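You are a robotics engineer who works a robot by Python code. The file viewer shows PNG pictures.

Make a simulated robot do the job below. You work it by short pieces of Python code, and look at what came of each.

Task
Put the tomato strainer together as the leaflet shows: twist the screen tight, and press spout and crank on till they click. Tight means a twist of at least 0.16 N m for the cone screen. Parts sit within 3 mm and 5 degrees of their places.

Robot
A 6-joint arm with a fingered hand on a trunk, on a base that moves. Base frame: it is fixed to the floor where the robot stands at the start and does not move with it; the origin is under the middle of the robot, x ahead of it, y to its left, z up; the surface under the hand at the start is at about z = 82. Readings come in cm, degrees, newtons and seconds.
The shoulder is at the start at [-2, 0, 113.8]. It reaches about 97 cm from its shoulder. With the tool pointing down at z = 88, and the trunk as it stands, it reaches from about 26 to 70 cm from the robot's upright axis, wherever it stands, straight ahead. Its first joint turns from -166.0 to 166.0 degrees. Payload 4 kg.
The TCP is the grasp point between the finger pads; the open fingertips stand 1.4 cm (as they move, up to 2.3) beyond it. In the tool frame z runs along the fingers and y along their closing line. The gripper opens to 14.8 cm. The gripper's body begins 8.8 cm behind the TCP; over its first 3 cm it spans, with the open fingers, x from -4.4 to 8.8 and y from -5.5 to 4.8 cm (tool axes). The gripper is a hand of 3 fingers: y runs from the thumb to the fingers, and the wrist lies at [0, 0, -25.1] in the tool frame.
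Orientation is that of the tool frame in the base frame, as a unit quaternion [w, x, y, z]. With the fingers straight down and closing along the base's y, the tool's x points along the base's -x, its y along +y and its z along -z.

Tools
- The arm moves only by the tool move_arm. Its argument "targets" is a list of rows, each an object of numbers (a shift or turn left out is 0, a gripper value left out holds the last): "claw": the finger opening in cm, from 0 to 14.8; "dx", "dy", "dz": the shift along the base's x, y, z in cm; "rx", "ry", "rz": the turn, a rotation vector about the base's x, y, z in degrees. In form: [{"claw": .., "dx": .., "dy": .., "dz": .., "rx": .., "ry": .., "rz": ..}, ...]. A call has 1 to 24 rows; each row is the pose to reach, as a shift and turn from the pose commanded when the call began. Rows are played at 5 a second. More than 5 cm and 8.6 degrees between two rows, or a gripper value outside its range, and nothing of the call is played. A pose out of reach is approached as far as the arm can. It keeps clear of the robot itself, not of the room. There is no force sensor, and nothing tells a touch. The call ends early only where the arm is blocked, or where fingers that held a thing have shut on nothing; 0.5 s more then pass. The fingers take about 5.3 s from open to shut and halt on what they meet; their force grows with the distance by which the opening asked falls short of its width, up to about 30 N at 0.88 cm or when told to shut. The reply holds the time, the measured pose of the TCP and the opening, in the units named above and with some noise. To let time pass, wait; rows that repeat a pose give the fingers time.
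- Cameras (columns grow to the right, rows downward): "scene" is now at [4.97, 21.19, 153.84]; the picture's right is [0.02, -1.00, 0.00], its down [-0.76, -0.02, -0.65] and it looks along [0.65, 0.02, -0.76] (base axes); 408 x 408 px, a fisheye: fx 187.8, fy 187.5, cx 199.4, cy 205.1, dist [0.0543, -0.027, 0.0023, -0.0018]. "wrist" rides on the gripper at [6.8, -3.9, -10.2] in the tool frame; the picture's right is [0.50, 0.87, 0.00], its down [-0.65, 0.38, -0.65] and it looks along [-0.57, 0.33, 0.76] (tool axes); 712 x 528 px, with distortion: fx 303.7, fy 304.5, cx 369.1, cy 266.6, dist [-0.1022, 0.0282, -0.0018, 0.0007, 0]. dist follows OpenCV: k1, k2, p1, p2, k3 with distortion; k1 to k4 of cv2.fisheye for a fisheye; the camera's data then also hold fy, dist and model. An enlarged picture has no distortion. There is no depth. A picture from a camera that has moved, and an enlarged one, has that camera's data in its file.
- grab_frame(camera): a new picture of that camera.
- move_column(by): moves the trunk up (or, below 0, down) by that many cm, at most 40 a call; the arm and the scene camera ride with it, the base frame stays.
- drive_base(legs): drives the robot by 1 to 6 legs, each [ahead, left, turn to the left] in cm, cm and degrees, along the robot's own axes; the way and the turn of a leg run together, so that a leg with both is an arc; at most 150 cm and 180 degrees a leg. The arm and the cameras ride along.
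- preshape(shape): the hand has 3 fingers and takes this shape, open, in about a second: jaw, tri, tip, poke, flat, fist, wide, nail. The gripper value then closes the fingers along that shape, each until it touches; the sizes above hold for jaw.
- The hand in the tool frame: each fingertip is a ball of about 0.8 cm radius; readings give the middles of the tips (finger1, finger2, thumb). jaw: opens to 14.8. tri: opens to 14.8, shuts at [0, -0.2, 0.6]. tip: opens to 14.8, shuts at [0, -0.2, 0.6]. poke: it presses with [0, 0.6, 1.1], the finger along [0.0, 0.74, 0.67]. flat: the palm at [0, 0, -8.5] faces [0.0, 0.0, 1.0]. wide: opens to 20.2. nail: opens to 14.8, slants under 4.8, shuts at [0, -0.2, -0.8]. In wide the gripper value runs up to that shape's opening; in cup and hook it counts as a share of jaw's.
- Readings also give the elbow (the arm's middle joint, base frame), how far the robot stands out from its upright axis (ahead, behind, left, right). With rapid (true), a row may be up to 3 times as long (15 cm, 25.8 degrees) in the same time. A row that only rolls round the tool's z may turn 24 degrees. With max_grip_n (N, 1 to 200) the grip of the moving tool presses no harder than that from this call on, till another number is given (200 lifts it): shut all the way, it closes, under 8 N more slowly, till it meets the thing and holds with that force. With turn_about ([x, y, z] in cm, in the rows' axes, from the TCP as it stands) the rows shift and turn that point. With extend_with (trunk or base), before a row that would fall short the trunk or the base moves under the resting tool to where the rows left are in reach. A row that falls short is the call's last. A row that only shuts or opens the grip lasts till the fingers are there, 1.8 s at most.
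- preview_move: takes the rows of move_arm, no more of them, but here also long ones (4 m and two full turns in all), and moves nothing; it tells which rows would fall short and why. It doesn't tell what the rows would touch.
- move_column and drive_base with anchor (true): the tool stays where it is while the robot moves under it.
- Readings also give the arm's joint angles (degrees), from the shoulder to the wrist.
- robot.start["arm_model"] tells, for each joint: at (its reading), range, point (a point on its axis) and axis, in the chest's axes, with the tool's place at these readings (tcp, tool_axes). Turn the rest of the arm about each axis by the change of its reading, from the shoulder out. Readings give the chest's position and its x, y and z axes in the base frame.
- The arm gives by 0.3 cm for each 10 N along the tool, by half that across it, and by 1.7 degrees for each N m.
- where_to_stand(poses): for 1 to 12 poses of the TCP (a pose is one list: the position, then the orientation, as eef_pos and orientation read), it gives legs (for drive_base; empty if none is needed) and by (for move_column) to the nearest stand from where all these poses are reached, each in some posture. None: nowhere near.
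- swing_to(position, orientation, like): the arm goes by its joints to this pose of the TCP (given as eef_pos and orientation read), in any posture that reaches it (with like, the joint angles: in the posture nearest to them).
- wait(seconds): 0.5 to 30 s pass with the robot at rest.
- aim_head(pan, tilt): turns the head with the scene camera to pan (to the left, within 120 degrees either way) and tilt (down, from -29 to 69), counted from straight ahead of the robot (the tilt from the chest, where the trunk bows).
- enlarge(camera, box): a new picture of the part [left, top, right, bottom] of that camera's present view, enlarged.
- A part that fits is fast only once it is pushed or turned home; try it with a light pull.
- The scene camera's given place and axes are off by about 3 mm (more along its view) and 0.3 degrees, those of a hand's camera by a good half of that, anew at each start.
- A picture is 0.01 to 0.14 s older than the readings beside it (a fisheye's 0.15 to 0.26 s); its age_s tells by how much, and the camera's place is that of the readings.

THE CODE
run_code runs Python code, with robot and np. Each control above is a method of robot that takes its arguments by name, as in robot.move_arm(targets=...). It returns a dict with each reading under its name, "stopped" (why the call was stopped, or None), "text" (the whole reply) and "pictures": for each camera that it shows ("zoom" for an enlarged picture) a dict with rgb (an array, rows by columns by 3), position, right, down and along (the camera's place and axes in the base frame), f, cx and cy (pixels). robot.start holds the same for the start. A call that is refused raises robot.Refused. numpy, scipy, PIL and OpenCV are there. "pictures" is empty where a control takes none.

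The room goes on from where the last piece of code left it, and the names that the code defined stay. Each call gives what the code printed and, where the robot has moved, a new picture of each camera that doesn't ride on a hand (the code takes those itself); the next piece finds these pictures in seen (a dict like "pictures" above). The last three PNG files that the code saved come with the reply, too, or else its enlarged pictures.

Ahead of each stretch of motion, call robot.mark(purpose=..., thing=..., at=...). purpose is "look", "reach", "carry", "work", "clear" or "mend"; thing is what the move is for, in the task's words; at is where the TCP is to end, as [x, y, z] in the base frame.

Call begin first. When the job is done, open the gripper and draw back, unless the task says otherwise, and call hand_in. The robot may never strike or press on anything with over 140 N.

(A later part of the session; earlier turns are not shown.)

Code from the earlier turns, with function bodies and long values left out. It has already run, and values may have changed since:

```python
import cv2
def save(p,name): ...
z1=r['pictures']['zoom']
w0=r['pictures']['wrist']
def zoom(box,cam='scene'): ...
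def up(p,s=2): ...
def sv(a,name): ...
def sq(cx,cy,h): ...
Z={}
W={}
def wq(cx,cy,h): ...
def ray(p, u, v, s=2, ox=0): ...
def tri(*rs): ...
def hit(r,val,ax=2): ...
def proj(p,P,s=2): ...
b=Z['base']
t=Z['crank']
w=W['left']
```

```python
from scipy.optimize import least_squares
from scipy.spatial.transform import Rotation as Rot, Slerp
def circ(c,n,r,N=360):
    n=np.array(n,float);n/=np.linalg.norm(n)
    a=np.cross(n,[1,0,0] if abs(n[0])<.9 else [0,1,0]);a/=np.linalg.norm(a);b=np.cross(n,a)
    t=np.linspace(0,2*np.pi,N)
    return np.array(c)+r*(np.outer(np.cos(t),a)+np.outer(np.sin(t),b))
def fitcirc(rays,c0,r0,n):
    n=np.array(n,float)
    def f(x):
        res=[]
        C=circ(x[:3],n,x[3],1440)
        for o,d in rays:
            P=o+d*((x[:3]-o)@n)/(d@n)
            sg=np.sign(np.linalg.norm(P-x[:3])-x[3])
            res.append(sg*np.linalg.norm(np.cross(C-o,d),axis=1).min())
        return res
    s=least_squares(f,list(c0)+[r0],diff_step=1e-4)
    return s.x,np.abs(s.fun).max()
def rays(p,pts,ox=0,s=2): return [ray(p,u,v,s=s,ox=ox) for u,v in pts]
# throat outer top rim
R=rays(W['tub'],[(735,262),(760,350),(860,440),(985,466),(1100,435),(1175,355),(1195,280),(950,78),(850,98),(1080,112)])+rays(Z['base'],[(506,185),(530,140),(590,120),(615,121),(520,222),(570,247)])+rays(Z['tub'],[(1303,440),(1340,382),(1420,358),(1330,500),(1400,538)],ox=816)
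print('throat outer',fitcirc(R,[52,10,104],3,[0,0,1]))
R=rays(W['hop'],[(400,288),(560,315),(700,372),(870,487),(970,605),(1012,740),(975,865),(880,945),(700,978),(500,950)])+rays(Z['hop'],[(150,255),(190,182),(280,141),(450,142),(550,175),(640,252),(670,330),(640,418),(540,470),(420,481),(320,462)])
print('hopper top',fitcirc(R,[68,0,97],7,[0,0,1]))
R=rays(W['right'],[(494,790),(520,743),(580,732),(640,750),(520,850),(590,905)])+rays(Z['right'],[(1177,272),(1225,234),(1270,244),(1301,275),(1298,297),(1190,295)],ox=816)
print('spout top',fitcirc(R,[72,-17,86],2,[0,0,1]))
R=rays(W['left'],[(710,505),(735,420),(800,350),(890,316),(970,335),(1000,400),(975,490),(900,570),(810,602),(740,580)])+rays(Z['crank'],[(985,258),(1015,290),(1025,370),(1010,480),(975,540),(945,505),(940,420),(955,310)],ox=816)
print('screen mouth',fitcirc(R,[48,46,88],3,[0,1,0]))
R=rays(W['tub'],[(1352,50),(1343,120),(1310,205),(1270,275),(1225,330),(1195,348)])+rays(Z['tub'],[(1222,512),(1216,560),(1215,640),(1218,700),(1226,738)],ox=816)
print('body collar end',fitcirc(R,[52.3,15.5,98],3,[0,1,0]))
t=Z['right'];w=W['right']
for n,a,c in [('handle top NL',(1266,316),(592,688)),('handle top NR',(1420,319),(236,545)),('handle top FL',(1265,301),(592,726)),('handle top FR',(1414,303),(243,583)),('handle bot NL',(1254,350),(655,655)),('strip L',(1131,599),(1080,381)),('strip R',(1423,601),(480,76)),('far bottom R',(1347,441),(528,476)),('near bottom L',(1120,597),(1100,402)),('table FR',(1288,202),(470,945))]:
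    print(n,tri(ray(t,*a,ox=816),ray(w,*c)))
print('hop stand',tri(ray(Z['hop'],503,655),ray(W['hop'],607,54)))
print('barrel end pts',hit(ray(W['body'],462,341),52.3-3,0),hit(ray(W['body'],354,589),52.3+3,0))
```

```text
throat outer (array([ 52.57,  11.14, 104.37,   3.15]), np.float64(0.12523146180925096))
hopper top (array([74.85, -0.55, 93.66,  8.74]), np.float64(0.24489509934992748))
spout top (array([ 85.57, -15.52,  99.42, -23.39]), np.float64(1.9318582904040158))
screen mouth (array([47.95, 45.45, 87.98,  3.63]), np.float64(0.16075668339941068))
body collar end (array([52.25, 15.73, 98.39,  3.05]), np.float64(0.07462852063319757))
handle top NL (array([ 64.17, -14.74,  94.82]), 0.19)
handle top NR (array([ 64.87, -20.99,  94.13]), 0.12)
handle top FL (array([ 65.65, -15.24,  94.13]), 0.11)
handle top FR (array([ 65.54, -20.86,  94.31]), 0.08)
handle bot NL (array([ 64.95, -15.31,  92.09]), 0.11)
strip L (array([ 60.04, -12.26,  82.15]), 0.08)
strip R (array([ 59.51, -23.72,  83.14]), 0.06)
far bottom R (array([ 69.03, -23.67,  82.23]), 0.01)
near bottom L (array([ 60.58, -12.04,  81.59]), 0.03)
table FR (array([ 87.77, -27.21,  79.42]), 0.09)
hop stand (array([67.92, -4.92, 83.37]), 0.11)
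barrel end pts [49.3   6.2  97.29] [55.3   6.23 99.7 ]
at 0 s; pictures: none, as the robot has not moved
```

```python
def fitcirc(rs,c0,r0,n,fix=None):
    n=np.array(n,float);n/=np.linalg.norm(n)
    x0=np.array(list(c0)+[r0],float); free=[i for i in range(4) if not(fix and i in fix)]
    def f(y):
        x=x0.copy();x[free]=y
        res=[]
        for o,d in rs:
            P=o+d*((x[:3]-o)@n)/(d@n)
            v=P-x[:3];L=np.linalg.norm(v);v/=L
            t=np.cross(n,v);m=np.cross(t,d);m/=np.linalg.norm(m)
            res.append((L-x[3])*abs(m@v))
        return res
    s=least_squares(f,x0[free]);x=x0.copy();x[free]=s.x
    return x,round(float(np.abs(s.fun).max()),3)
R=rays(W['tub'],[(735,262),(760,350),(860,440),(985,466),(1100,435),(1175,355),(1195,280),(950,78),(850,98),(1080,112)])+rays(Z['base'],[(506,185),(530,140),(590,120),(615,121),(520,222),(570,247)])+rays(Z['tub'],[(1303,440),(1340,382),(1420,358),(1330,500),(1400,538)],ox=816)
print('throat outer',fitcirc(R,[52,10,104],3,[0,0,1]))
R=rays(W['hop'],[(400,288),(560,315),(700,372),(870,487),(970,605),(1012,740),(975,865),(880,945),(700,978),(500,950)])+rays(Z['hop'],[(150,255),(190,182),(280,141),(450,142),(550,175),(640,252),(670,330),(640,418),(540,470),(420,481),(320,462)])
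print('hopper top',fitcirc(R,[68,0,97],7,[0,0,1]))
R=rays(W['right'],[(494,790),(520,743),(580,732),(640,750),(520,850),(590,905)])+rays(Z['right'],[(1177,272),(1225,234),(1270,244),(1301,275),(1298,297),(1190,295)],ox=816)
print('spout top',fitcirc(R,[75,-19,86],2.4,[0,0,1]))
for z in [85,86,87]: print('spout top',fitcirc(R,[75,-19,z],2.4,[0,0,1],fix=[2]))
R=rays(W['left'],[(710,505),(735,420),(800,350),(890,316),(970,335),(1000,400),(975,490),(900,570),(810,602),(740,580)])+rays(Z['crank'],[(985,258),(1015,290),(1025,370),(1010,480),(975,540),(945,505),(940,420),(955,310)],ox=816)
print('screen mouth',fitcirc(R,[48,45.5,88],3.5,[0,1,0]))
R=rays(W['tub'],[(1352,50),(1343,120),(1310,205),(1270,275),(1225,330),(1195,348)])+rays(Z['tub'],[(1222,512),(1216,560),(1215,640),(1218,700),(1226,738)],ox=816)
print('body collar end',fitcirc(R,[52.3,15.7,98.4],3,[0,1,0]))
print('table', hit(ray(Z['right'],1288,202,ox=816),82.2),hit(ray(Z['right'],1545,815,ox=816),82.2),hit(ray(W['right'],470,945),82.2),hit(ray(Z['left'],3,635),82.2),hit(ray(Z['base'],400,795),82.2))
print('hop stand',hit(ray(W['hop'],607,54),82.8),hit(ray(W['hop'],1052,258),82.8),hit(ray(Z['hop'],503,655),82.8))
print('leaflet',hit(ray(Z['base'],194,310),82.2),hit(ray(W['body'],797,778),82.2), tri(ray(z1,382,89,s=1),ray(w0,340,407,s=1)),tri(ray(z1,36,85,s=1),ray(w0,340,407,s=1)))
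print('tub bottom',hit(ray(Z['tub'],945,506,ox=816),82.2), 'plunger bottom',hit(ray(Z['tub'],1152,681,ox=816),82.2))
for n,(u,v) in dict(augertip=(134,268),augershaft=(673,274),augerend=(594,274),screentip=(135,440),screenflange=(178,441),screenring=(478,445)).items(): print(n,hit(ray(Z['left'],u,v),87.9))
a=zoom(sq(300,200,100)); sv(up(a),'a.png')
sv(up(robot.start['pictures']['scene'],3),'b.png')
```

```text
throat outer (array([ 52.57,  11.14, 104.38,   3.15]), 0.126)
hopper top (array([74.85, -0.55, 93.65,  8.74]), 0.247)
spout top (array([ 74.55, -18.79,  86.95,   2.76]), 0.175)
spout top (array([ 76.38, -19.95,  85.  ,   2.86]), 0.293)
spout top (array([ 75.44, -19.36,  86.  ,   2.81]), 0.233)
spout top (array([ 74.5 , -18.76,  87.  ,   2.75]), 0.172)
screen mouth (array([47.95, 45.45, 87.97,  3.62]), 0.163)
body collar end (array([52.24, 15.75, 98.51,  2.93]), 0.085)
table [ 84.62 -25.3   82.2 ] [ 49.96 -25.71  82.2 ] [ 84.97 -25.5   82.2 ] [41.53 67.57 82.2 ] [41.65 16.91 82.2 ]
hop stand [68.39 -4.97 82.8 ] [68.45  4.7  82.8 ] [68.34 -5.21 82.8 ]
leaflet [65.57 25.86 82.2 ] [65.7  26.27 82.2 ] (array([ 79.48,  25.78, 108.81]), 0.16) (array([-91.48, -45.22, 201.93]), 12.55)
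tub bottom [70.8  23.42 82.2 ] plunger bottom [63.34 16.55 82.2 ]
augertip [57.11 65.26 87.9 ]
augershaft [57.38 40.53 87.9 ]
augerend [57.29 44.14 87.9 ]
screentip [47.81 61.91 87.9 ]
screenflange [47.8  60.07 87.9 ]
screenring [47.92 47.28 87.9 ]
at 0 s; pictures: a.png, b.png
```

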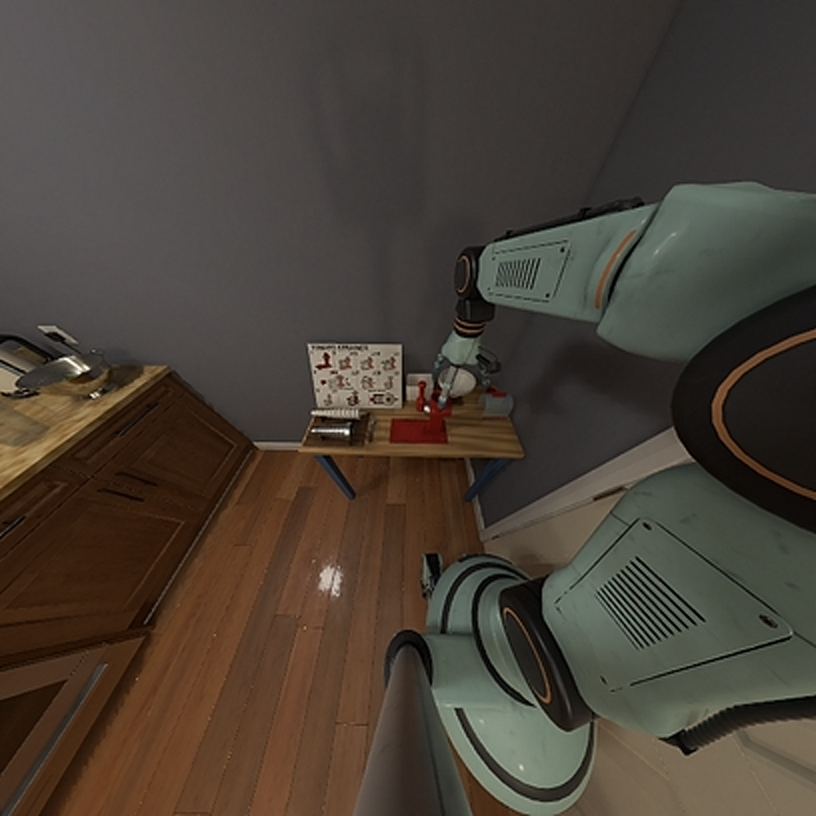

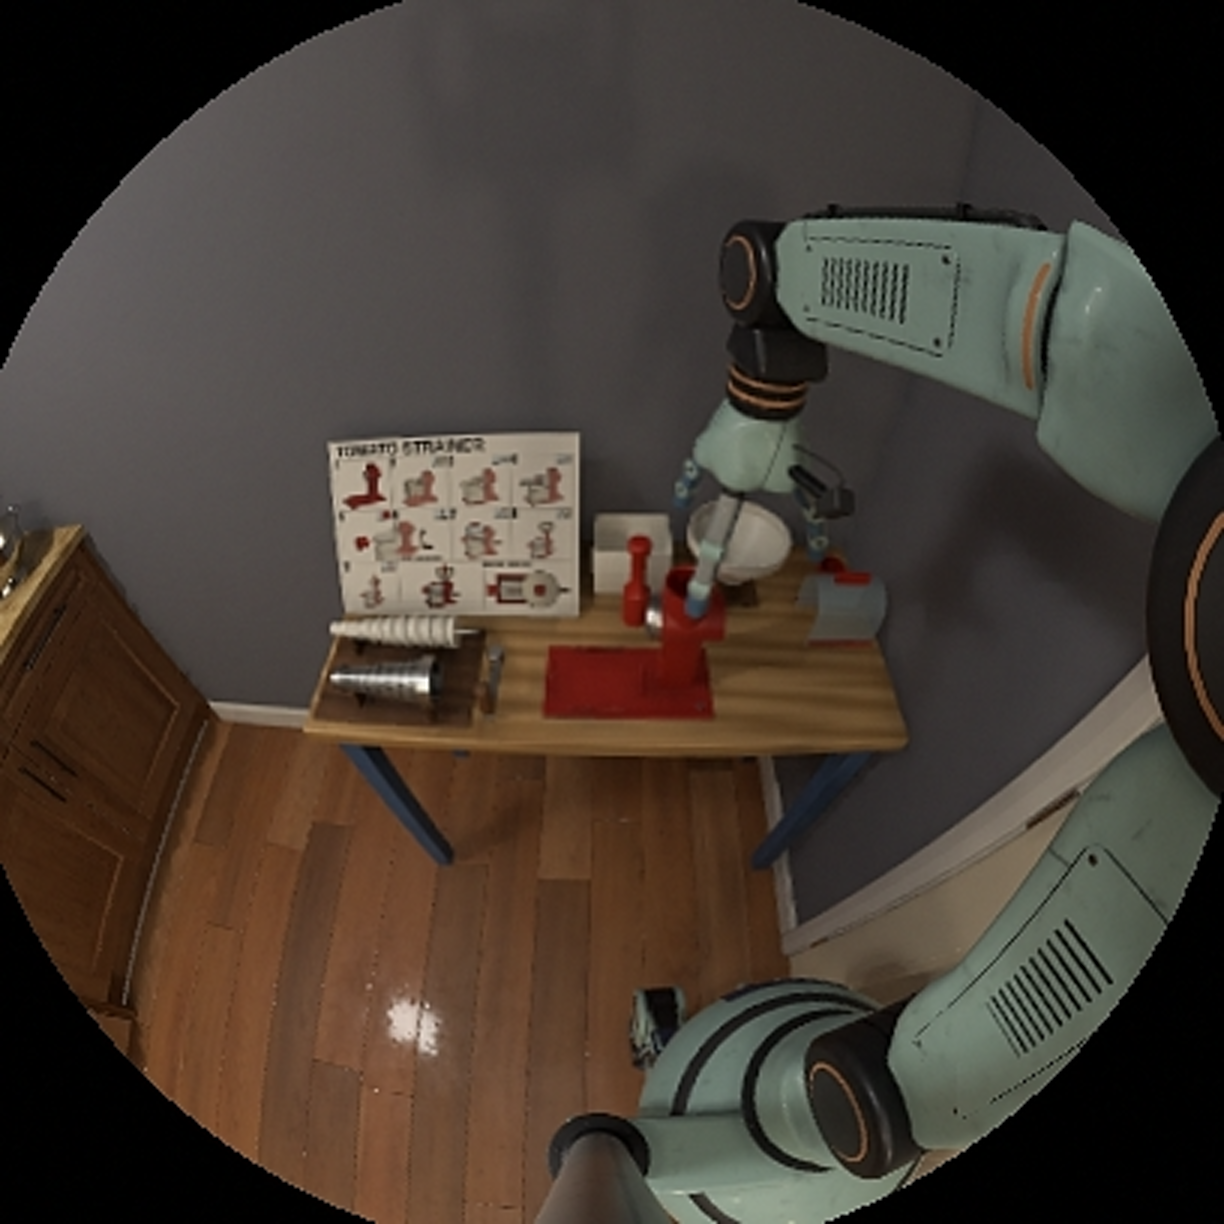

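```python
Z['floor']=zoom(sq(262,285,42)); Z['wristj']=zoom(sq(262,115,48)); Z['corner']=zoom(sq(305,150,48)); Z['floorL']=zoom(sq(85,240,30))
def bright(a,g=0.7): return (255*(a/255.)**g).astype(np.uint8)
sv(bright(np.hstack([up(Z['floor']),up(Z['wristj'])])),'a.png'); sv(bright(np.hstack([up(Z['corner']),up(Z['floorL'])])),'b.png')
W['wall']=zoom(wq(150,190,150),'wrist'); sv(bright(up(W['wall']),.55),'c.png')
```

```text
Traceback (most recent call last):
  File "code8", line 4, in <module>
    W['wall']=zoom(wq(150,190,150),'wrist'); sv(bright(up(W['wall']),.55),'c.png')
              ~~~~^^^^^^^^^^^^^^^^^^^^^^^^^
  File "code2", line 2, in zoom
    r=robot.enlarge(camera=cam,box=[float(b) for b in box]); return r['pictures']['zoom']
Refused: -52.27272727272728 is not a number from 0 to 712
at 0 s; pictures: a.png, b.png
```

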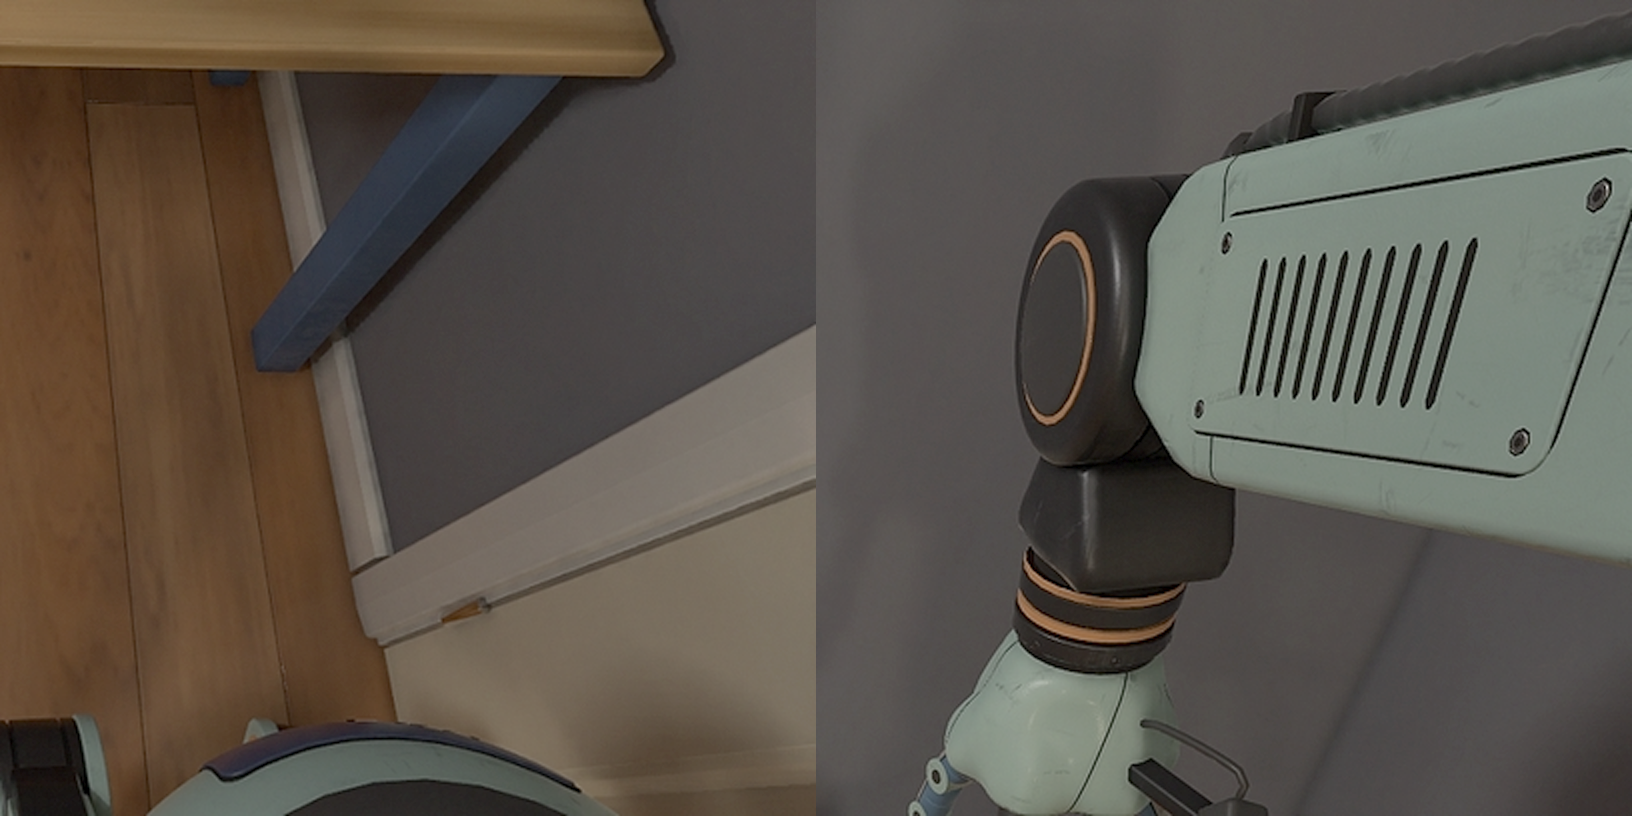

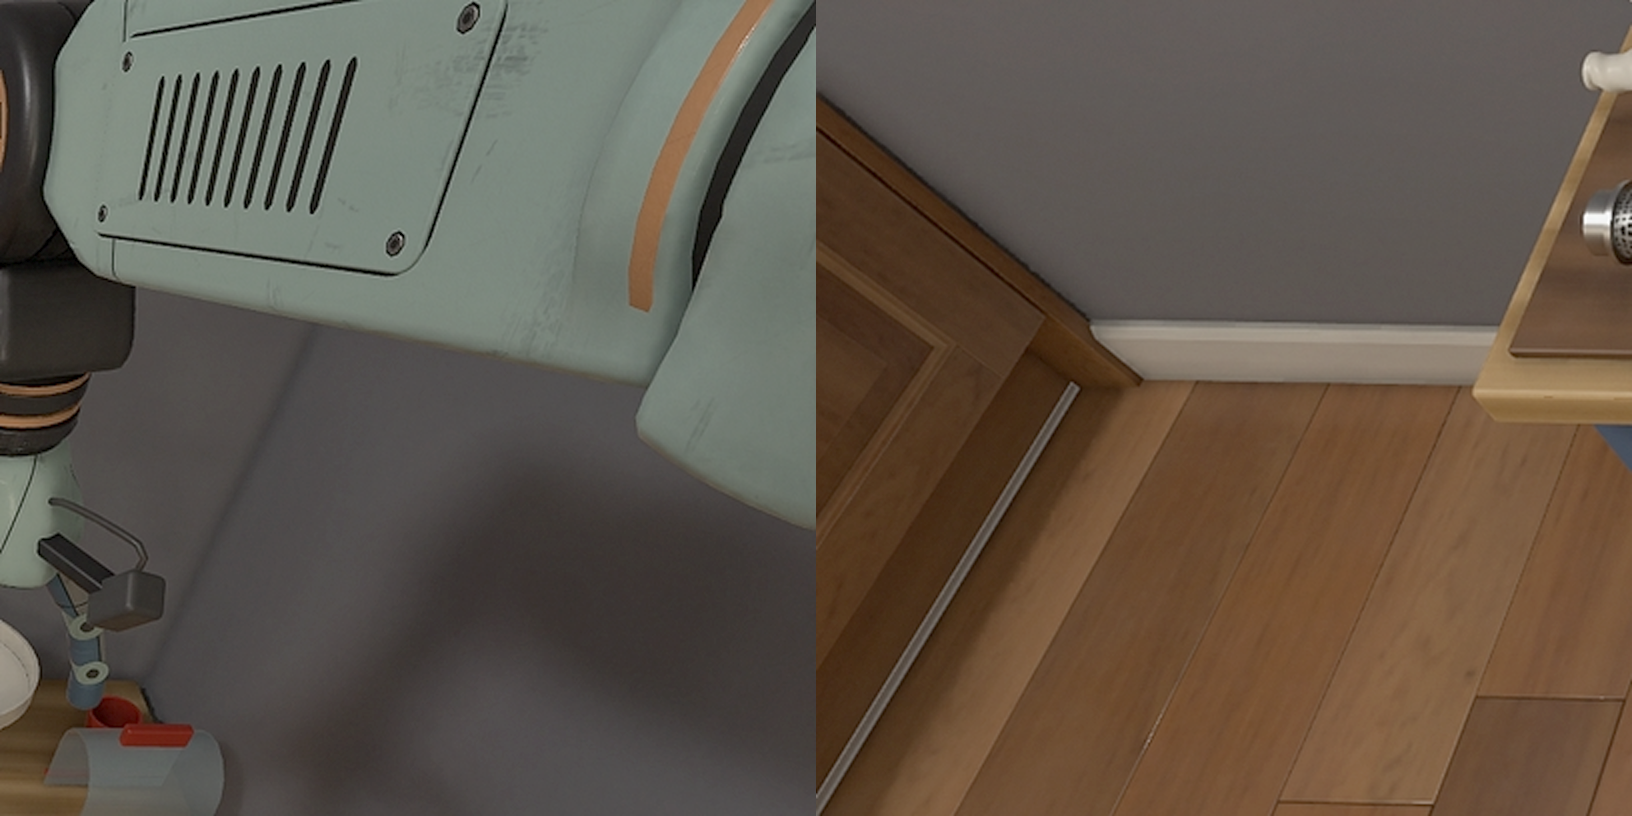

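```python
print('skirt right',hit(ray(Z['floor'],258,75),0),hit(ray(Z['floor'],350,570),0),'door',hit(ray(Z['floor'],385,650),0),'leg',hit(ray(Z['floor'],257,371),0),hit(ray(Z['floor'],299,371),0))
print('skirt back',hit(ray(Z['floorL'],1300,383,ox=816),0),'cabinet',hit(ray(Z['floorL'],1140,383,ox=816),0))
r1=ray(Z['corner'],312,330);r2=ray(Z['corner'],150,665);r3=ray(W['right'],440,915);r4=ray(W['right'],260,1040)
for r in (r1,r2,r3,r4): print([hit(r,x,0) for x in (87,88,89,90)])
# wrist size
p=Z['wristj']; wc=np.array([42.74,9.62,144.9]); print(proj(p,wc)+[816,0])
for uv in [(1120,177),(1085,463),(1015,350),(1060,328)]:
    o,d=ray(p,*uv,ox=816); print(uv,np.linalg.norm(np.cross(wc-o,d)))
ax=np.array([-0.2353,0.9715,0]);
for uv in [(1120,177),(1085,463)]:
    o,d=ray(p,*uv,ox=816); n=np.cross(ax,d);n/=np.linalg.norm(n);print('radius',(wc-o)@n)
print('half width',tri(ray(p,1058,328,ox=816),(wc,ax))[0]-wc)
AM=robot.start['arm_model']
JI=[0,1,3,4,5,6]
def fk_chest(q):
    # q: 7 readings. returns tcp, R, joint points
    R=np.eye(3);t=np.zeros(3);pts=[]
    for i in range(7):
        p=np.array(AM['point'][i]);pts.append(R@p+t)
        if i==2: continue
        a=np.array(AM['axis'][i]);a=a/np.linalg.norm(a)
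        Ri=Rot.from_rotvec(a*np.radians(q[i]-AM['at'][i])).as_matrix()
        t=R@(p-Ri@p)+t;R=R@Ri
    return R@np.array(AM['tcp'])+t,R@np.array(AM['tool_axes']).T,np.array(pts)
C0=np.array(robot.start['chest axes']).T;c0=np.array(robot.start['chest position'])
def chest(bx,by,h,dz=0):
    Rz=Rot.from_euler('z',h,degrees=True).as_matrix()
    return Rz@c0+[bx,by,dz],Rz@C0
def fk(q,ch):
    p,R,pts=fk_chest(q);return ch[1]@p+ch[0],ch[1]@R,pts@ch[1].T+ch[0]
lo=np.array(AM['range'])[JI,0];hi=np.array(AM['range'])[JI,1]
def ik(P,R,ch,q0):
    q0=np.array(q0,float)
    def f(x):
        q=q0.copy();q[JI]=x;p,Rr,_=fk(q,ch)
        return np.r_[p-P,30*Rot.from_matrix(Rr@R.T).as_rotvec()]
    s=least_squares(f,np.clip(q0[JI],lo+.01,hi-.01),bounds=(lo,hi));q=q0.copy();q[JI]=s.x
    return q,float(np.linalg.norm(s.fun))
print(fk(robot.start['joint angles'],chest(0,0,0)))
def frame(z,y):
    z=np.array(z,float);z/=np.linalg.norm(z);y=np.array(y,float);y-=z*(y@z);y/=np.linalg.norm(y)
    return np.stack([np.cross(y,z),y,z],1)
def quat(R): 
    q=Rot.from_matrix(R).as_quat();return [float(q[3]),float(q[0]),float(q[1]),float(q[2])]
def rmat(q): return Rot.from_quat([q[1],q[2],q[3],q[0]]).as_matrix()
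Z['shaft']=zoom(sq(157,211,7)); W['shaft']=zoom(wq(478,270,18),'wrist')
sv(np.hstack([up(Z['shaft']),cv2.resize(W['shaft']['rgb'],(1104,816),interpolation=cv2.INTER_CUBIC)]),'a.png')
Z['hand']=zoom(sq(255,168,42)); sv(bright(up(Z['hand'],3)),'b.png')
```

```text
skirt right [ 80.09 -26.17   0.  ] [ 26.35 -26.44   0.  ] door [ 19.77 -28.44   0.  ] leg [ 44.82 -20.15   0.  ] [ 44.94 -24.8    0.  ]
skirt back [ 83.97 139.47   0.  ] cabinet [ 83.55 156.36   0.  ]
[array([ 87.  , -27.55, 119.5 ]), array([ 88.  , -28.14, 119.08]), array([ 89.  , -28.74, 118.67]), array([ 90.  , -29.33, 118.25])]
[array([ 87.  , -27.36,  82.59]), array([ 88.  , -27.95,  81.72]), array([ 89.  , -28.54,  80.85]), array([ 90.  , -29.13,  79.98])]
[array([ 87.  , -28.01,  79.49]), array([ 88.  , -28.67,  78.5 ]), array([ 89.  , -29.33,  77.52]), array([ 90.  , -29.99,  76.53])]
[array([ 87.  , -27.87,  86.41]), array([ 88.  , -28.52,  85.56]), array([ 89.  , -29.18,  84.7 ]), array([ 90.  , -29.84,  83.85])]
[[1177.3   298.86]]
(1120, 177) 3.622482552942774
(1085, 463) 4.774840241659382
(1015, 350) 4.814571244454703
(1060, 328) 3.4155656879437273
radius 2.8947908239396702
radius -4.134003012122761
half width [-0.96  3.66 -0.25]
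(array([ 42.75,   9.69, 119.87]), array([[-1., -0., -0.],
       [-0.,  1.,  0.],
       [ 0.,  0., -1.]]), array([[ -3.95,  -0.02,  97.3 ],
       [ -1.97,  -0.02, 113.93],
       [  0.32,   0.21, 124.93],
       [  9.28,   1.62, 149.81],
       [ 20.63,   4.28, 150.76],
       [ 42.75,   9.68, 144.94],
       [ 42.75,   9.69, 137.94]]))
at 0 s; pictures: a.png, b.png
```

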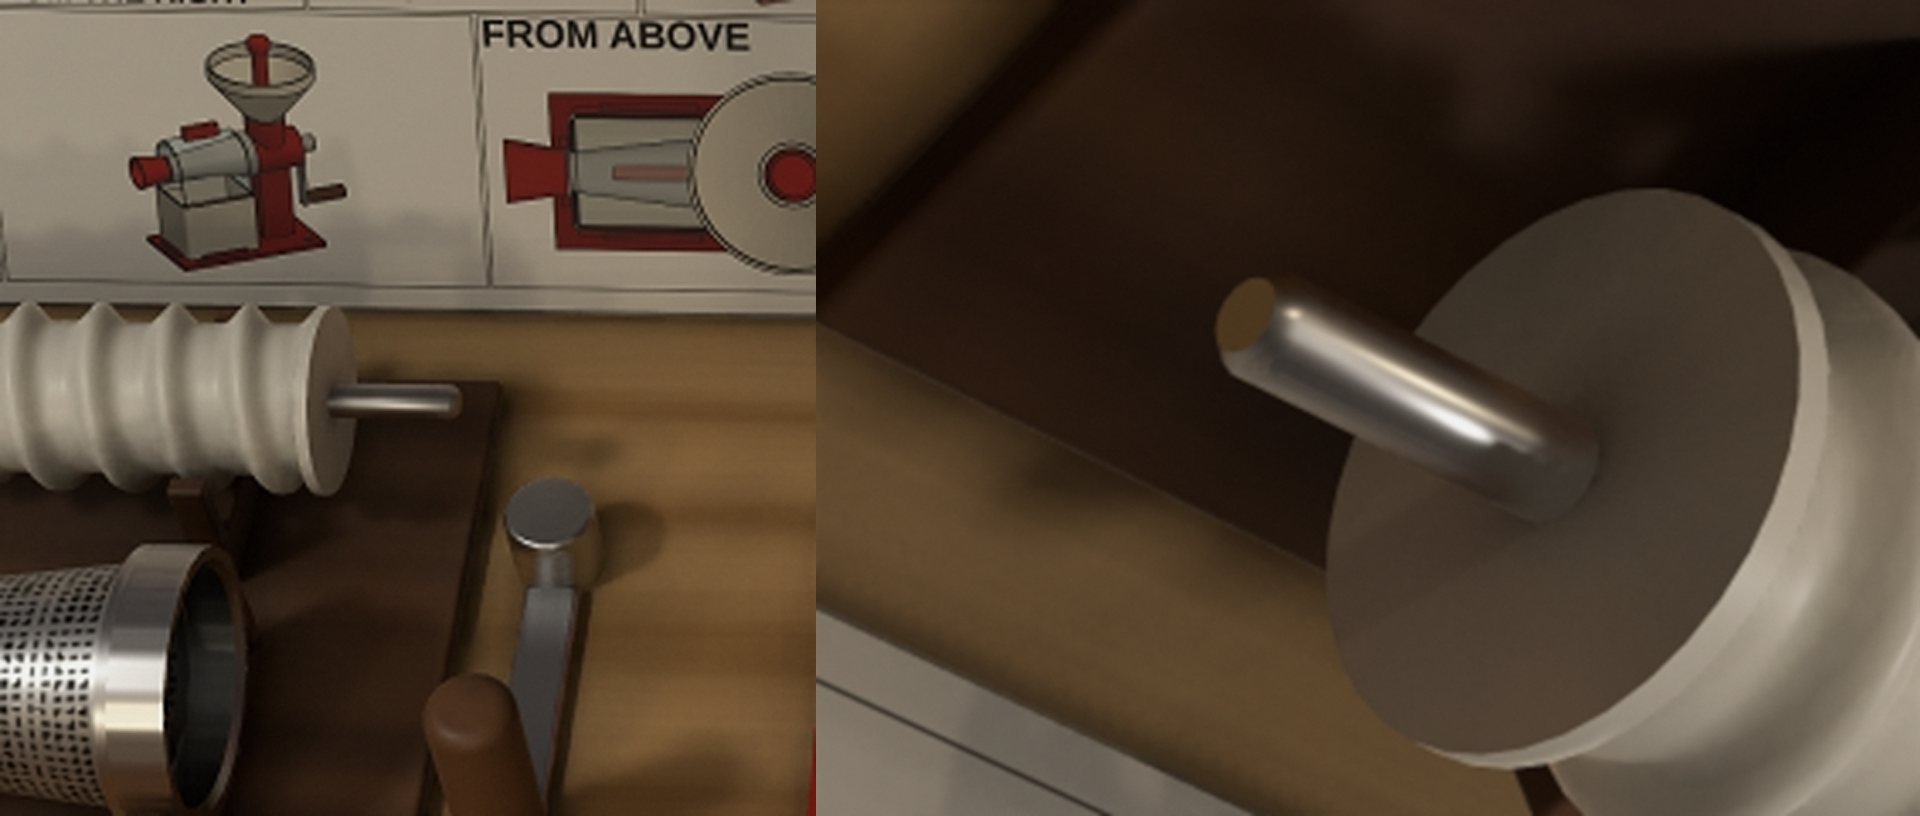

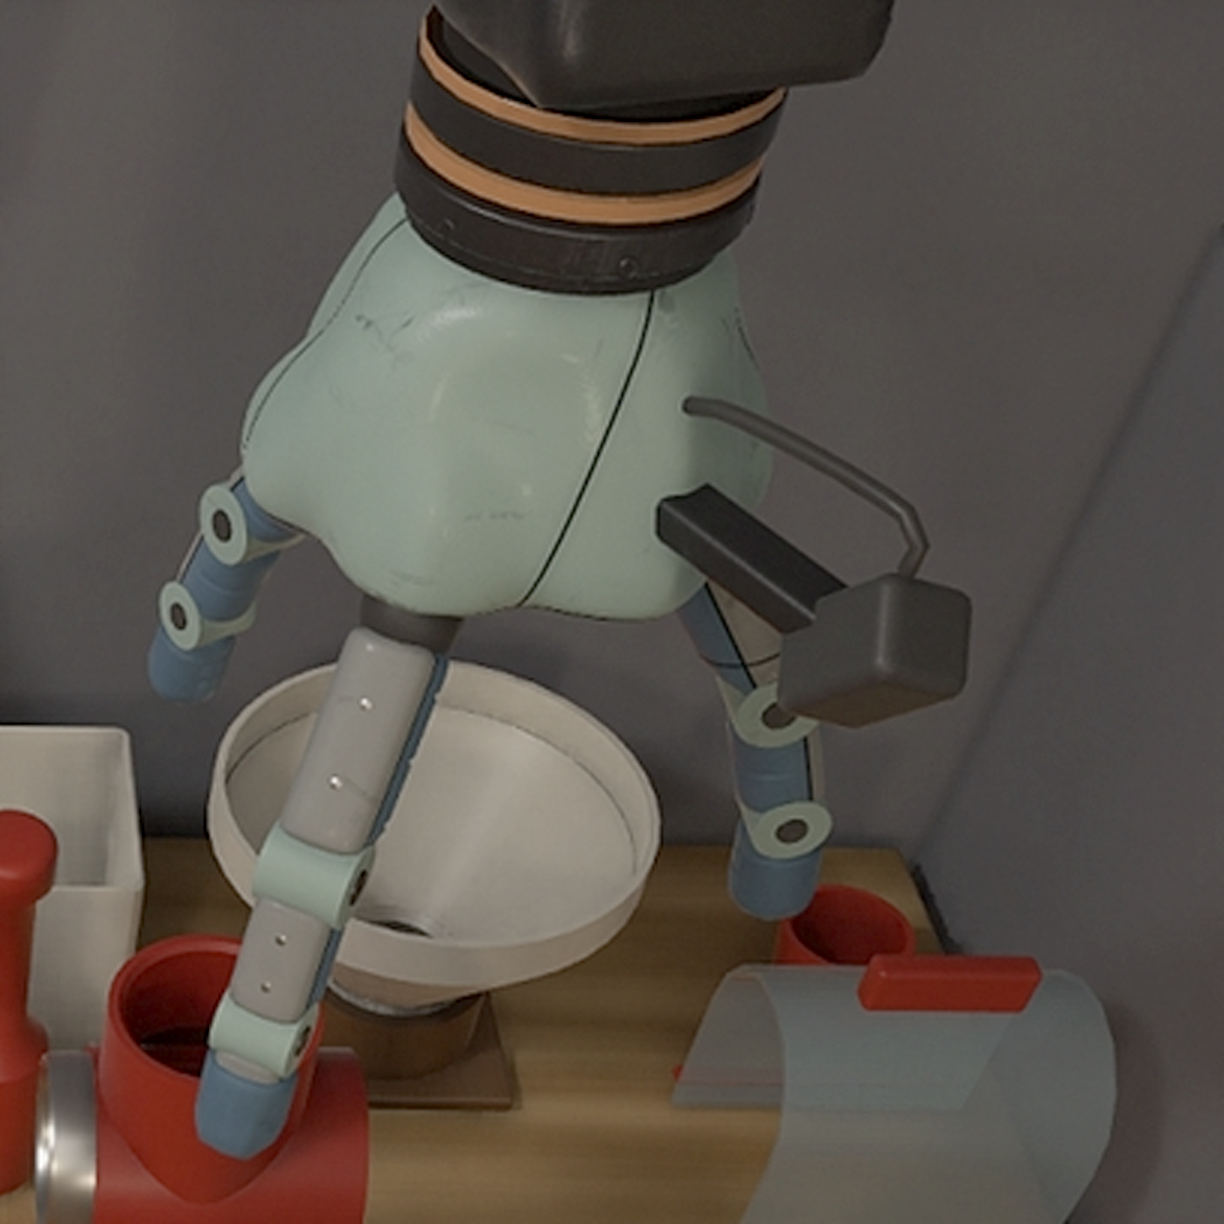

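```python
DN=[0,0,-1]
def ikbest(P,R,ch,seeds=None):
    out=[]
    az=-np.degrees(np.arctan2(*(ch[1].T@(P-25.1*R[:,2]-ch[0]))[[1,0]]))
    for s in seeds or [(0,60,-90),(0,60,90),(80,90,0),(-80,90,0),(80,90,120),(-80,90,120),(80,90,-120),(-80,90,-120)]:
        q,e=ik(np.array(P,float),R,ch,[az,30,0,90,*s]); out.append((round(e,2),q))
        if e<1e-2: break
    out.sort(key=lambda a:a[0]); return out[0]
KP={'tub':([71,17.2,91.5],frame(DN,[1,0,0])),'tubplace':([47.6,22.5,92],frame(DN,[1,0,0])),'auger':([57.4,57,88.5],frame(DN,[1,0,0])),'augerin':([52.3,21,99],frame(DN,[1,0,0])),
'screen':([47.9,52,88.5],frame(DN,[1,0,0])),'twist-40':([52.3,20,99],frame([.64,0,-.77],[1,0,0])),'twistax':([52.3,24,98.4],frame([0,-1,0],[0,0,-1])),'spout':([74.5,-18.8,87],frame(DN,[1,0,0])),'spoutin':([52.3,38,98.4],frame([0,-1,0],[0,0,-1])),
'crank':([55.8,38.2,84.2],frame(DN,[-1,0,0])),'crankin':([52.3,1.5,98.4],frame([0,1,0],[0,0,-1])),'guard':([65,-18,94],frame(DN,[1,0,0])),'hop':([73.5,0,92],frame(DN,[1,0,0])),'plin':([52.3,11,132],frame(DN,[1,0,0]))}
for b in [(22,19,0),(18,19,0),(12,25,0),(12,6,0)]:
    print(b)
    for k,(P,R) in KP.items(): print('  ',k,*ikbest(np.array(P,float),R,chest(*b)))
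print(robot.where_to_stand(poses=[list(map(float,P))+quat(R) for k,(P,R) in KP.items() if k in('tub','tubplace','auger','augerin','screen','twist-40','twistax')])['text'])
```

```text
(22, 19, 0)
   tub 0.0 [  2.03  31.54   0.   102.45   0.39  39.22  -2.31]
   tubplace 0.0 [ -7.43   9.06   0.   146.82  -2.92  17.4   10.16]
   auger 0.0 [-45.67  39.29   0.    97.31  -7.74  38.89  51.51]
   augerin 0.0 [ -3.75   2.11   0.   136.42  -0.77  34.68   4.36]
   screen 0.0 [-49.99  29.93   0.   118.9  -11.41  27.25  59.97]
   twist-40 8.62 [ -3.94  -3.77   0.   147.   -74.56   3.08  77.79]
   twistax 0.0 [-41.62  51.43   0.   111.69 -49.63 101.12  -5.98]
   spout 0.0 [ 34.83  57.53   0.    59.46   4.6   57.51 -37.11]
   spoutin 0.0 [-52.46  59.42   0.    88.79 -42.11 114.69 -13.88]
   crank 0.0 [ -28.05   32.38    0.    123.45  -10.13   18.43 -142.5 ]
   crankin 0.0 [ 51.47  58.28   0.    91.78  42.58 112.98  12.94]
   guard 0.0 [ 40.02  39.38   0.    84.49   5.62  51.05 -43.36]
   hop 0.0 [ 19.8   38.09   0.    88.73   3.16  46.82 -21.83]
   plin 0.0 [ 16.5  -14.03   0.    94.6    1.94  92.9  -16.3 ]
(18, 19, 0)
   tub 0.0 [ 1.88 36.06  0.   93.14  0.33 44.   -2.1 ]
   tubplace 0.0 [ -6.48  12.49   0.   139.93  -2.14  20.84   8.44]
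   auger 0.0 [-42.76  42.28   0.    90.34  -6.82  42.58  47.59]
   augerin 0.0 [ -3.32   6.86   0.   129.43  -0.65  36.93   3.81]
   screen 0.0 [-46.18  31.99   0.   113.5   -9.78  30.16  54.46]
   twist-40 5.66 [ -3.06   0.34   0.   147.    17.92  -7.48 -15.4 ]
   twistax 0.0 [-38.49  52.78   0.   105.64 -53.52 103.23 -10.39]
   spout 0.0 [ 32.95  64.75   0.    43.91   4.06  65.68 -34.44]
   spoutin 0.7 [-49.45  60.56   0.    84.13 -46.67 115.   -18.06]
   crank 0.0 [ -25.64   34.8     0.    116.49   -7.6    22.74 -147.5 ]
   crankin 0.0 [ 48.34  60.18   0.    85.61  47.09 114.84  17.52]
   guard 0.0 [ 37.6   43.64   0.    75.61   5.04  55.46 -40.27]
   hop 0.0 [ 18.51  43.06   0.    78.48   2.74  52.04 -20.07]
   plin 0.0 [ 14.48  -8.12   0.    88.5    1.7   93.03 -14.29]
(12, 25, 0)
   tub 0.0 [ 7.36 44.55  0.   75.78  1.1  52.93 -7.97]
   tubplace 0.0 [  3.84  17.74   0.   129.3    1.04  26.17  -4.75]
   auger 0.0 [-34.22  42.82   0.    87.82  -5.51  43.86  38.01]
   augerin 0.0 [  5.57  14.02   0.   118.03   1.01  41.18  -6.3 ]
   screen 0.0 [-35.67  31.75   0.   112.21  -7.75  30.74  42.15]
   twist-40 0.65 [ 11.08   5.93   0.   147.   -24.45 -19.84  15.38]
   twistax 0.0 [-28.81  53.06   0.   102.44 -63.41 101.52 -14.96]
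   spout 4.26 [ 34.27  80.07   0.    12.06   3.9   77.07 -34.61]
   spoutin 0.0 [-41.01  60.5    0.    83.04 -55.03 112.95 -22.33]
   crank 0.0 [ -16.03   37.17    0.    109.39   -4.12   26.96 -160.4 ]
   crankin 4.03 [ 48.41  63.9    0.    72.14  52.68 115.    26.64]
   guard 0.0 [ 38.53  60.31   0.    41.95   4.44  72.45 -39.68]
   hop 0.0 [ 21.74  56.59   0.    50.99   2.75  66.13 -22.71]
   plin 0.0 [ 20.77   3.92   0.    74.36   2.42  95.35 -20.41]
(12, 6, 0)
   tub 0.0 [-10.56  45.39   0.    74.17  -1.53  53.76  11.39]
   tubplace 0.0 [-24.1   21.48   0.   122.9   -5.62  29.53  28.84]
   auger 0.0 [-47.3   64.57   0.    43.99  -5.42  66.91  49.23]
   augerin 0.0 [-20.23  17.21   0.   113.31  -3.42  43.15  22.59]
   screen 0.0 [-50.72  47.17   0.    81.33  -7.14  47.41  55.37]
   twist-40 0.0 [-28.75   9.32   0.   143.19  54.71 -25.31 -31.27]
   twistax 1.38 [-44.68  62.61   0.    76.9  -53.63 115.   -24.71]
   spout 0.0 [ 21.09  62.69   0.    46.92   2.72  64.07 -22.15]
   spoutin 8.37 [-53.57  66.54   0.    63.59 -52.44 115.   -30.24]
   crank 0.0 [ -35.01   46.08    0.     90.39   -6.31   38.12 -140.21]
   crankin 0.0 [ 34.    55.41   0.    96.03  59.36 105.51  17.49]
   guard 0.0 [ 23.95  40.8    0.    79.67   3.44  53.36 -25.86]
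   hop 0.0 [ 5.45 47.63  0.   68.47  0.77 57.13 -5.83]
   plin 0.0 [-7.76  0.35  0.   78.49 -0.91 94.42  7.63]
legs: [[15.0, 22.5, 0.0]]
by: -10.0
at 0 s; pictures: scene
```

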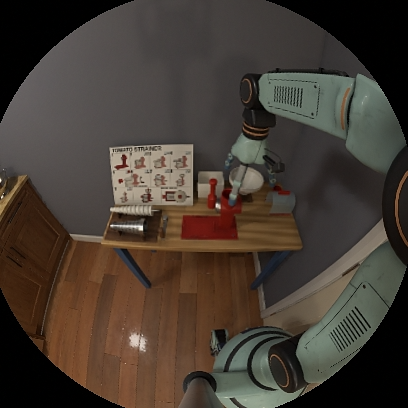

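```python
KP2={'tub':([71,17.2,91.8],frame(DN,[.5,.866,0])),'tubup':([71,17.2,115],frame(DN,[.5,.866,0])),'tubplace':([47.6,22.5,92.6],frame(DN,[.5,.866,0])),'auger':([57.4,57,88.5],frame(DN,[1,0,0])),'augerin':([52.3,21,99],frame(DN,[1,0,0])),
'screenpre':([47.9,67,88],frame([0,-1,0],[0,0,-1])),'screenup':([50,62,100],frame([0,-1,0],[0,0,-1])),'screenin':([52.3,30.5,98.4],frame([0,-1,0],[0,0,-1]))}
for b in [(15,45,0),(16,49,0)]:
    print(b)
    for k,(P,R) in KP2.items(): print('  ',k,*ikbest(np.array(P,float),R,chest(*b)))
CMD=[np.array(robot.start['eef_pos'],float),rmat(robot.start['orientation'])]
def row(P,R,claw=None,ref=None):
    ref=ref or CMD
    d=np.array(P,float)-ref[0];rv=np.degrees(Rot.from_matrix(R@ref[1].T).as_rotvec())
    r=dict(dx=d[0],dy=d[1],dz=d[2],rx=rv[0],ry=rv[1],rz=rv[2])
    if claw is not None: r['claw']=claw
    return {k:round(float(v),3) for k,v in r.items()}
off=np.array([16,49,0])
print(robot.preview_move(targets=[row(np.array(KP2[k][0])-off,KP2[k][1]) for k in KP2])['text'])
Z['nose']=zoom(sq(116,227,12)); Z['atip']=zoom(sq(120,210,14))
sv(bright(np.hstack([up(Z['nose']),up(Z['atip'])]),.8),'a.png')
```

```text
(15, 45, 0)
   tub 0.0 [ 25.9   49.32   0.    66.69   3.51  57.91 -87.61]
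   tubup 0.0 [ 27.02  40.04   0.    45.3    3.09  88.6  -86.94]
   tubplace 0.0 [ 33.57  21.41   0.   122.43   7.38  30.69 -99.73]
   auger 0.0 [-15.25  30.21   0.   113.35  -3.57  29.93  18.24]
   augerin 0.0 [ 32.4   19.19   0.   110.98   5.23  44.2  -35.97]
   screenpre 0.65 [-51.43  76.29   0.    69.64 -44.19 115.   -16.18]
   screenup 0.17 [-47.68  57.98   0.    86.77 -48.19 115.   -18.67]
   screenin 0.0 [-14.55  48.44   0.   118.26 -75.82  93.31  -6.08]
(16, 49, 0)
   tub 0.0 [ 29.48  51.16   0.    63.31   3.88  59.66 -91.27]
   tubup 0.0 [ 30.72  43.07   0.    40.     3.47  91.07 -90.48]
   tubplace 0.0 [  38.84   23.26    0.    119.48    8.02   32.21 -105.44]
   auger 0.0 [-10.54  28.41   0.   117.12  -2.65  27.8   12.81]
   augerin 0.0 [ 37.25  21.18   0.   108.1    5.78  45.44 -41.12]
   screenpre 0.0 [-49.58  73.53   0.    78.4  -43.98 110.99 -12.27]
   screenup 0.0 [-45.56  54.82   0.    95.19 -48.55 110.9  -15.2 ]
   screenin 0.0 [ -9.4   47.72   0.   121.62 -80.75  91.73  -3.71]
every row is in reach
fingertips at the last pose, as now bent (base frame): [[29.1, -19.0, 94.3], [43.3, -19.0, 94.3], [36.2, -19.0, 106.6]]
at 0 s; pictures: scene, a.png
```

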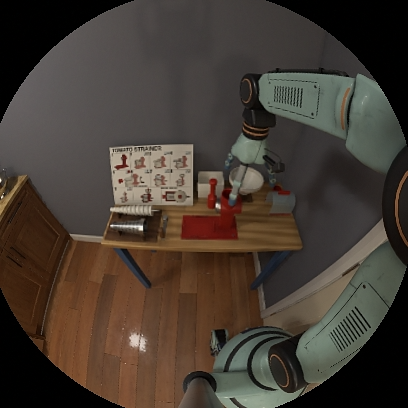

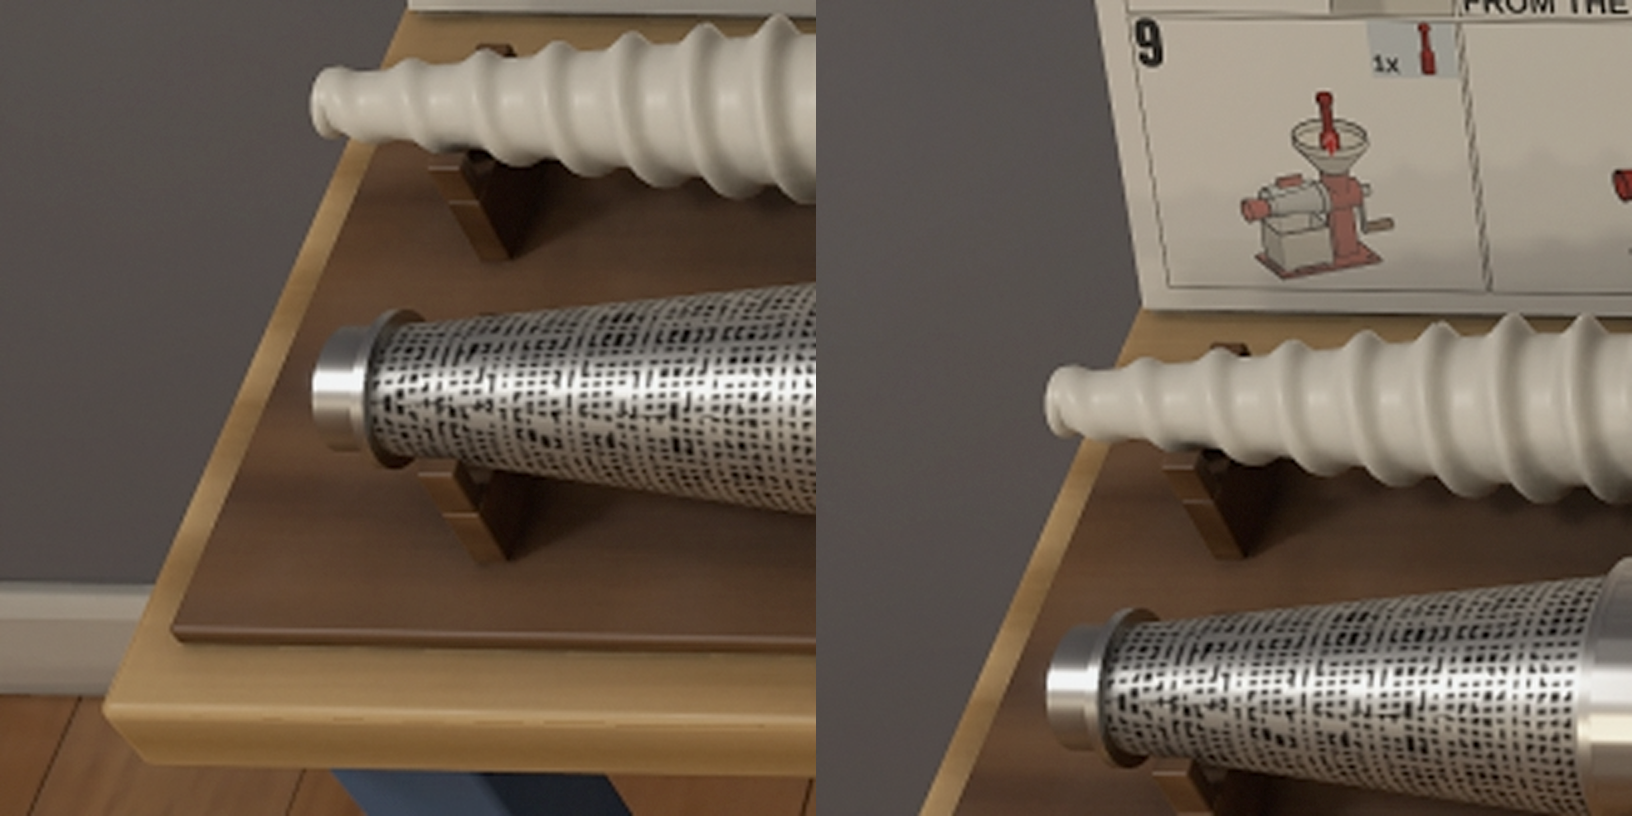

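```python
Z['ribs']=zoom(sq(200,227,16)); Z['barrel']=zoom(sq(229,203,16)); Z['guard']=zoom(sq(281,200,14)); Z['top']=zoom(sq(165,195,14))
LAST=[None]
def show(r):
    LAST[0]=r
    print('t',r['t'],'stopped',r['stopped'],'pos',r['eef_pos'],'q',r['orientation'],'w',r['gripper_width'],'\n tips',r['fingertips'],'J',r['joint angles'],'base',r['robot x, y, heading'],'trunk',r['trunk travel left (down, up)'])
robot.mark(purpose='reach',thing='tub',at=[71,17.2,91.8])
r=robot.drive_base(legs=[[16,49,0]]); print(r['text'])
r=robot.aim_head(pan=-35,tilt=52); show(r)
```

```text
t: 4.7
eef_pos: [58.8, 58.63, 119.72]
orientation: [0.0, 0.0, 1.0, -0.001]
gripper_width: 14.82
shape: jaw
fingertips: [[7.13, 4.06, 0.62], [-7.11, 4.12, 0.62], [0.0, -8.2, 0.62]]
joint angles: [-13.4, 5.1, 0.0, 92.6, -1.6, 75.7, -76.3]
elbow: [25.17, 50.53, 149.74]
trunk travel left (down, up): [-28.7, 3.0]
robot x, y, heading: [16.29, 48.61, -0.1]
stands out: [50.9, 26.8, 33.3, 26.0]
chest position: [11.02, 48.88, 114.26]
chest axes: [[0.993, 0.0007, -0.1184], [-0.0008, 1.0, -0.0002], [0.1184, 0.0003, 0.993]]
head pan, tilt: [1.4, 49.6]
t 6.1 stopped None pos [58.79, 58.6, 119.73] q [0.0, 0.0, 1.0, -0.001] w 14.82 
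 tips [[7.13, 4.06, 0.62], [-7.11, 4.12, 0.62], [0.0, -8.2, 0.62]] J [-13.4, 5.1, 0.0, 92.6, -1.6, 75.7, -76.3] base [16.28, 48.6, -0.1] trunk [-28.7, 3.0]
at 6 s; pictures: scene, 035_zoom.png, 036_zoom.png, 037_zoom.png
```

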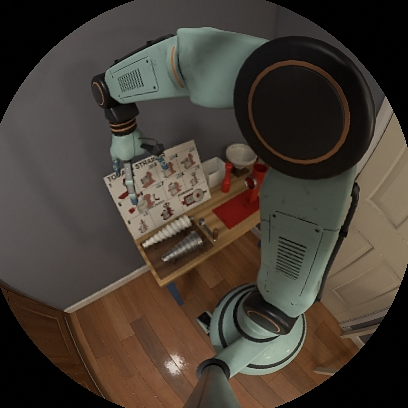

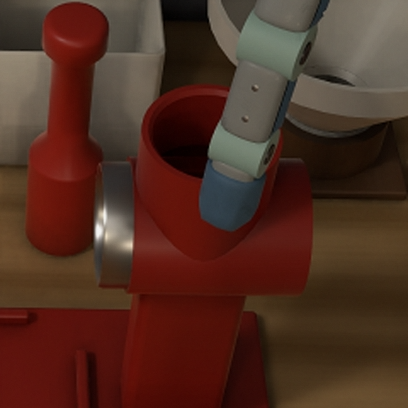

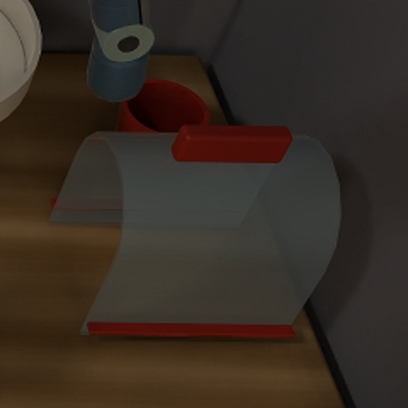

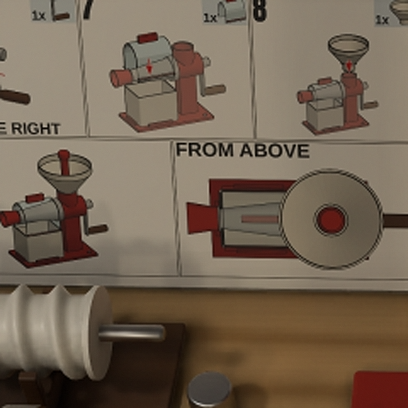

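```python
def pixof(p,P):
    P=np.atleast_2d(P)-p['position'];M=np.stack([p['right'],p['down'],p['along']],1);c=np.linalg.solve(M,P.T).T
    if p.get('model')=='radial': return proj(p,P+p['position'],s=1)
    rr=np.hypot(c[:,0],c[:,1]);th=np.arctan2(rr,c[:,2]);k=p['dist'];td=th*(1+k[0]*th**2+k[1]*th**4+k[2]*th**6+k[3]*th**8)
    return np.stack([c[:,0]/rr*td*p['f']+p['cx'],c[:,1]/rr*td*p['fy']+p['cy']],1)
def grab(cam): return robot.grab_frame(camera=cam)['pictures'][cam]
def look(P,h,cam='scene'):
    p=grab(cam);u,v=pixof(p,P)[0];H,Wd=p['rgb'].shape[:2];hx=h*Wd/H
    u=min(max(u,hx),Wd-hx);v=min(max(v,h),H-h)
    return zoom([max(u-hx,0),max(v-h,0),min(u+hx,Wd),min(v+h,H)],cam)
A={}
A['rack']=look([52,52,87],40);A['tub']=look([68,18,90],28);A['plate']=look([52,27,83],28)
sv(np.hstack([up(A['rack']),up(A['tub'])]),'a.png')
A['w']=grab('wrist');A['wleaf']=look([69.5,38,90],90,'wrist')
sv(up(A['w']),'b.png'); sv(up(A['wleaf'])[::-1,::-1].copy(),'c.png')
```

```text
at 6 s; pictures: a.png, b.png, c.png
```

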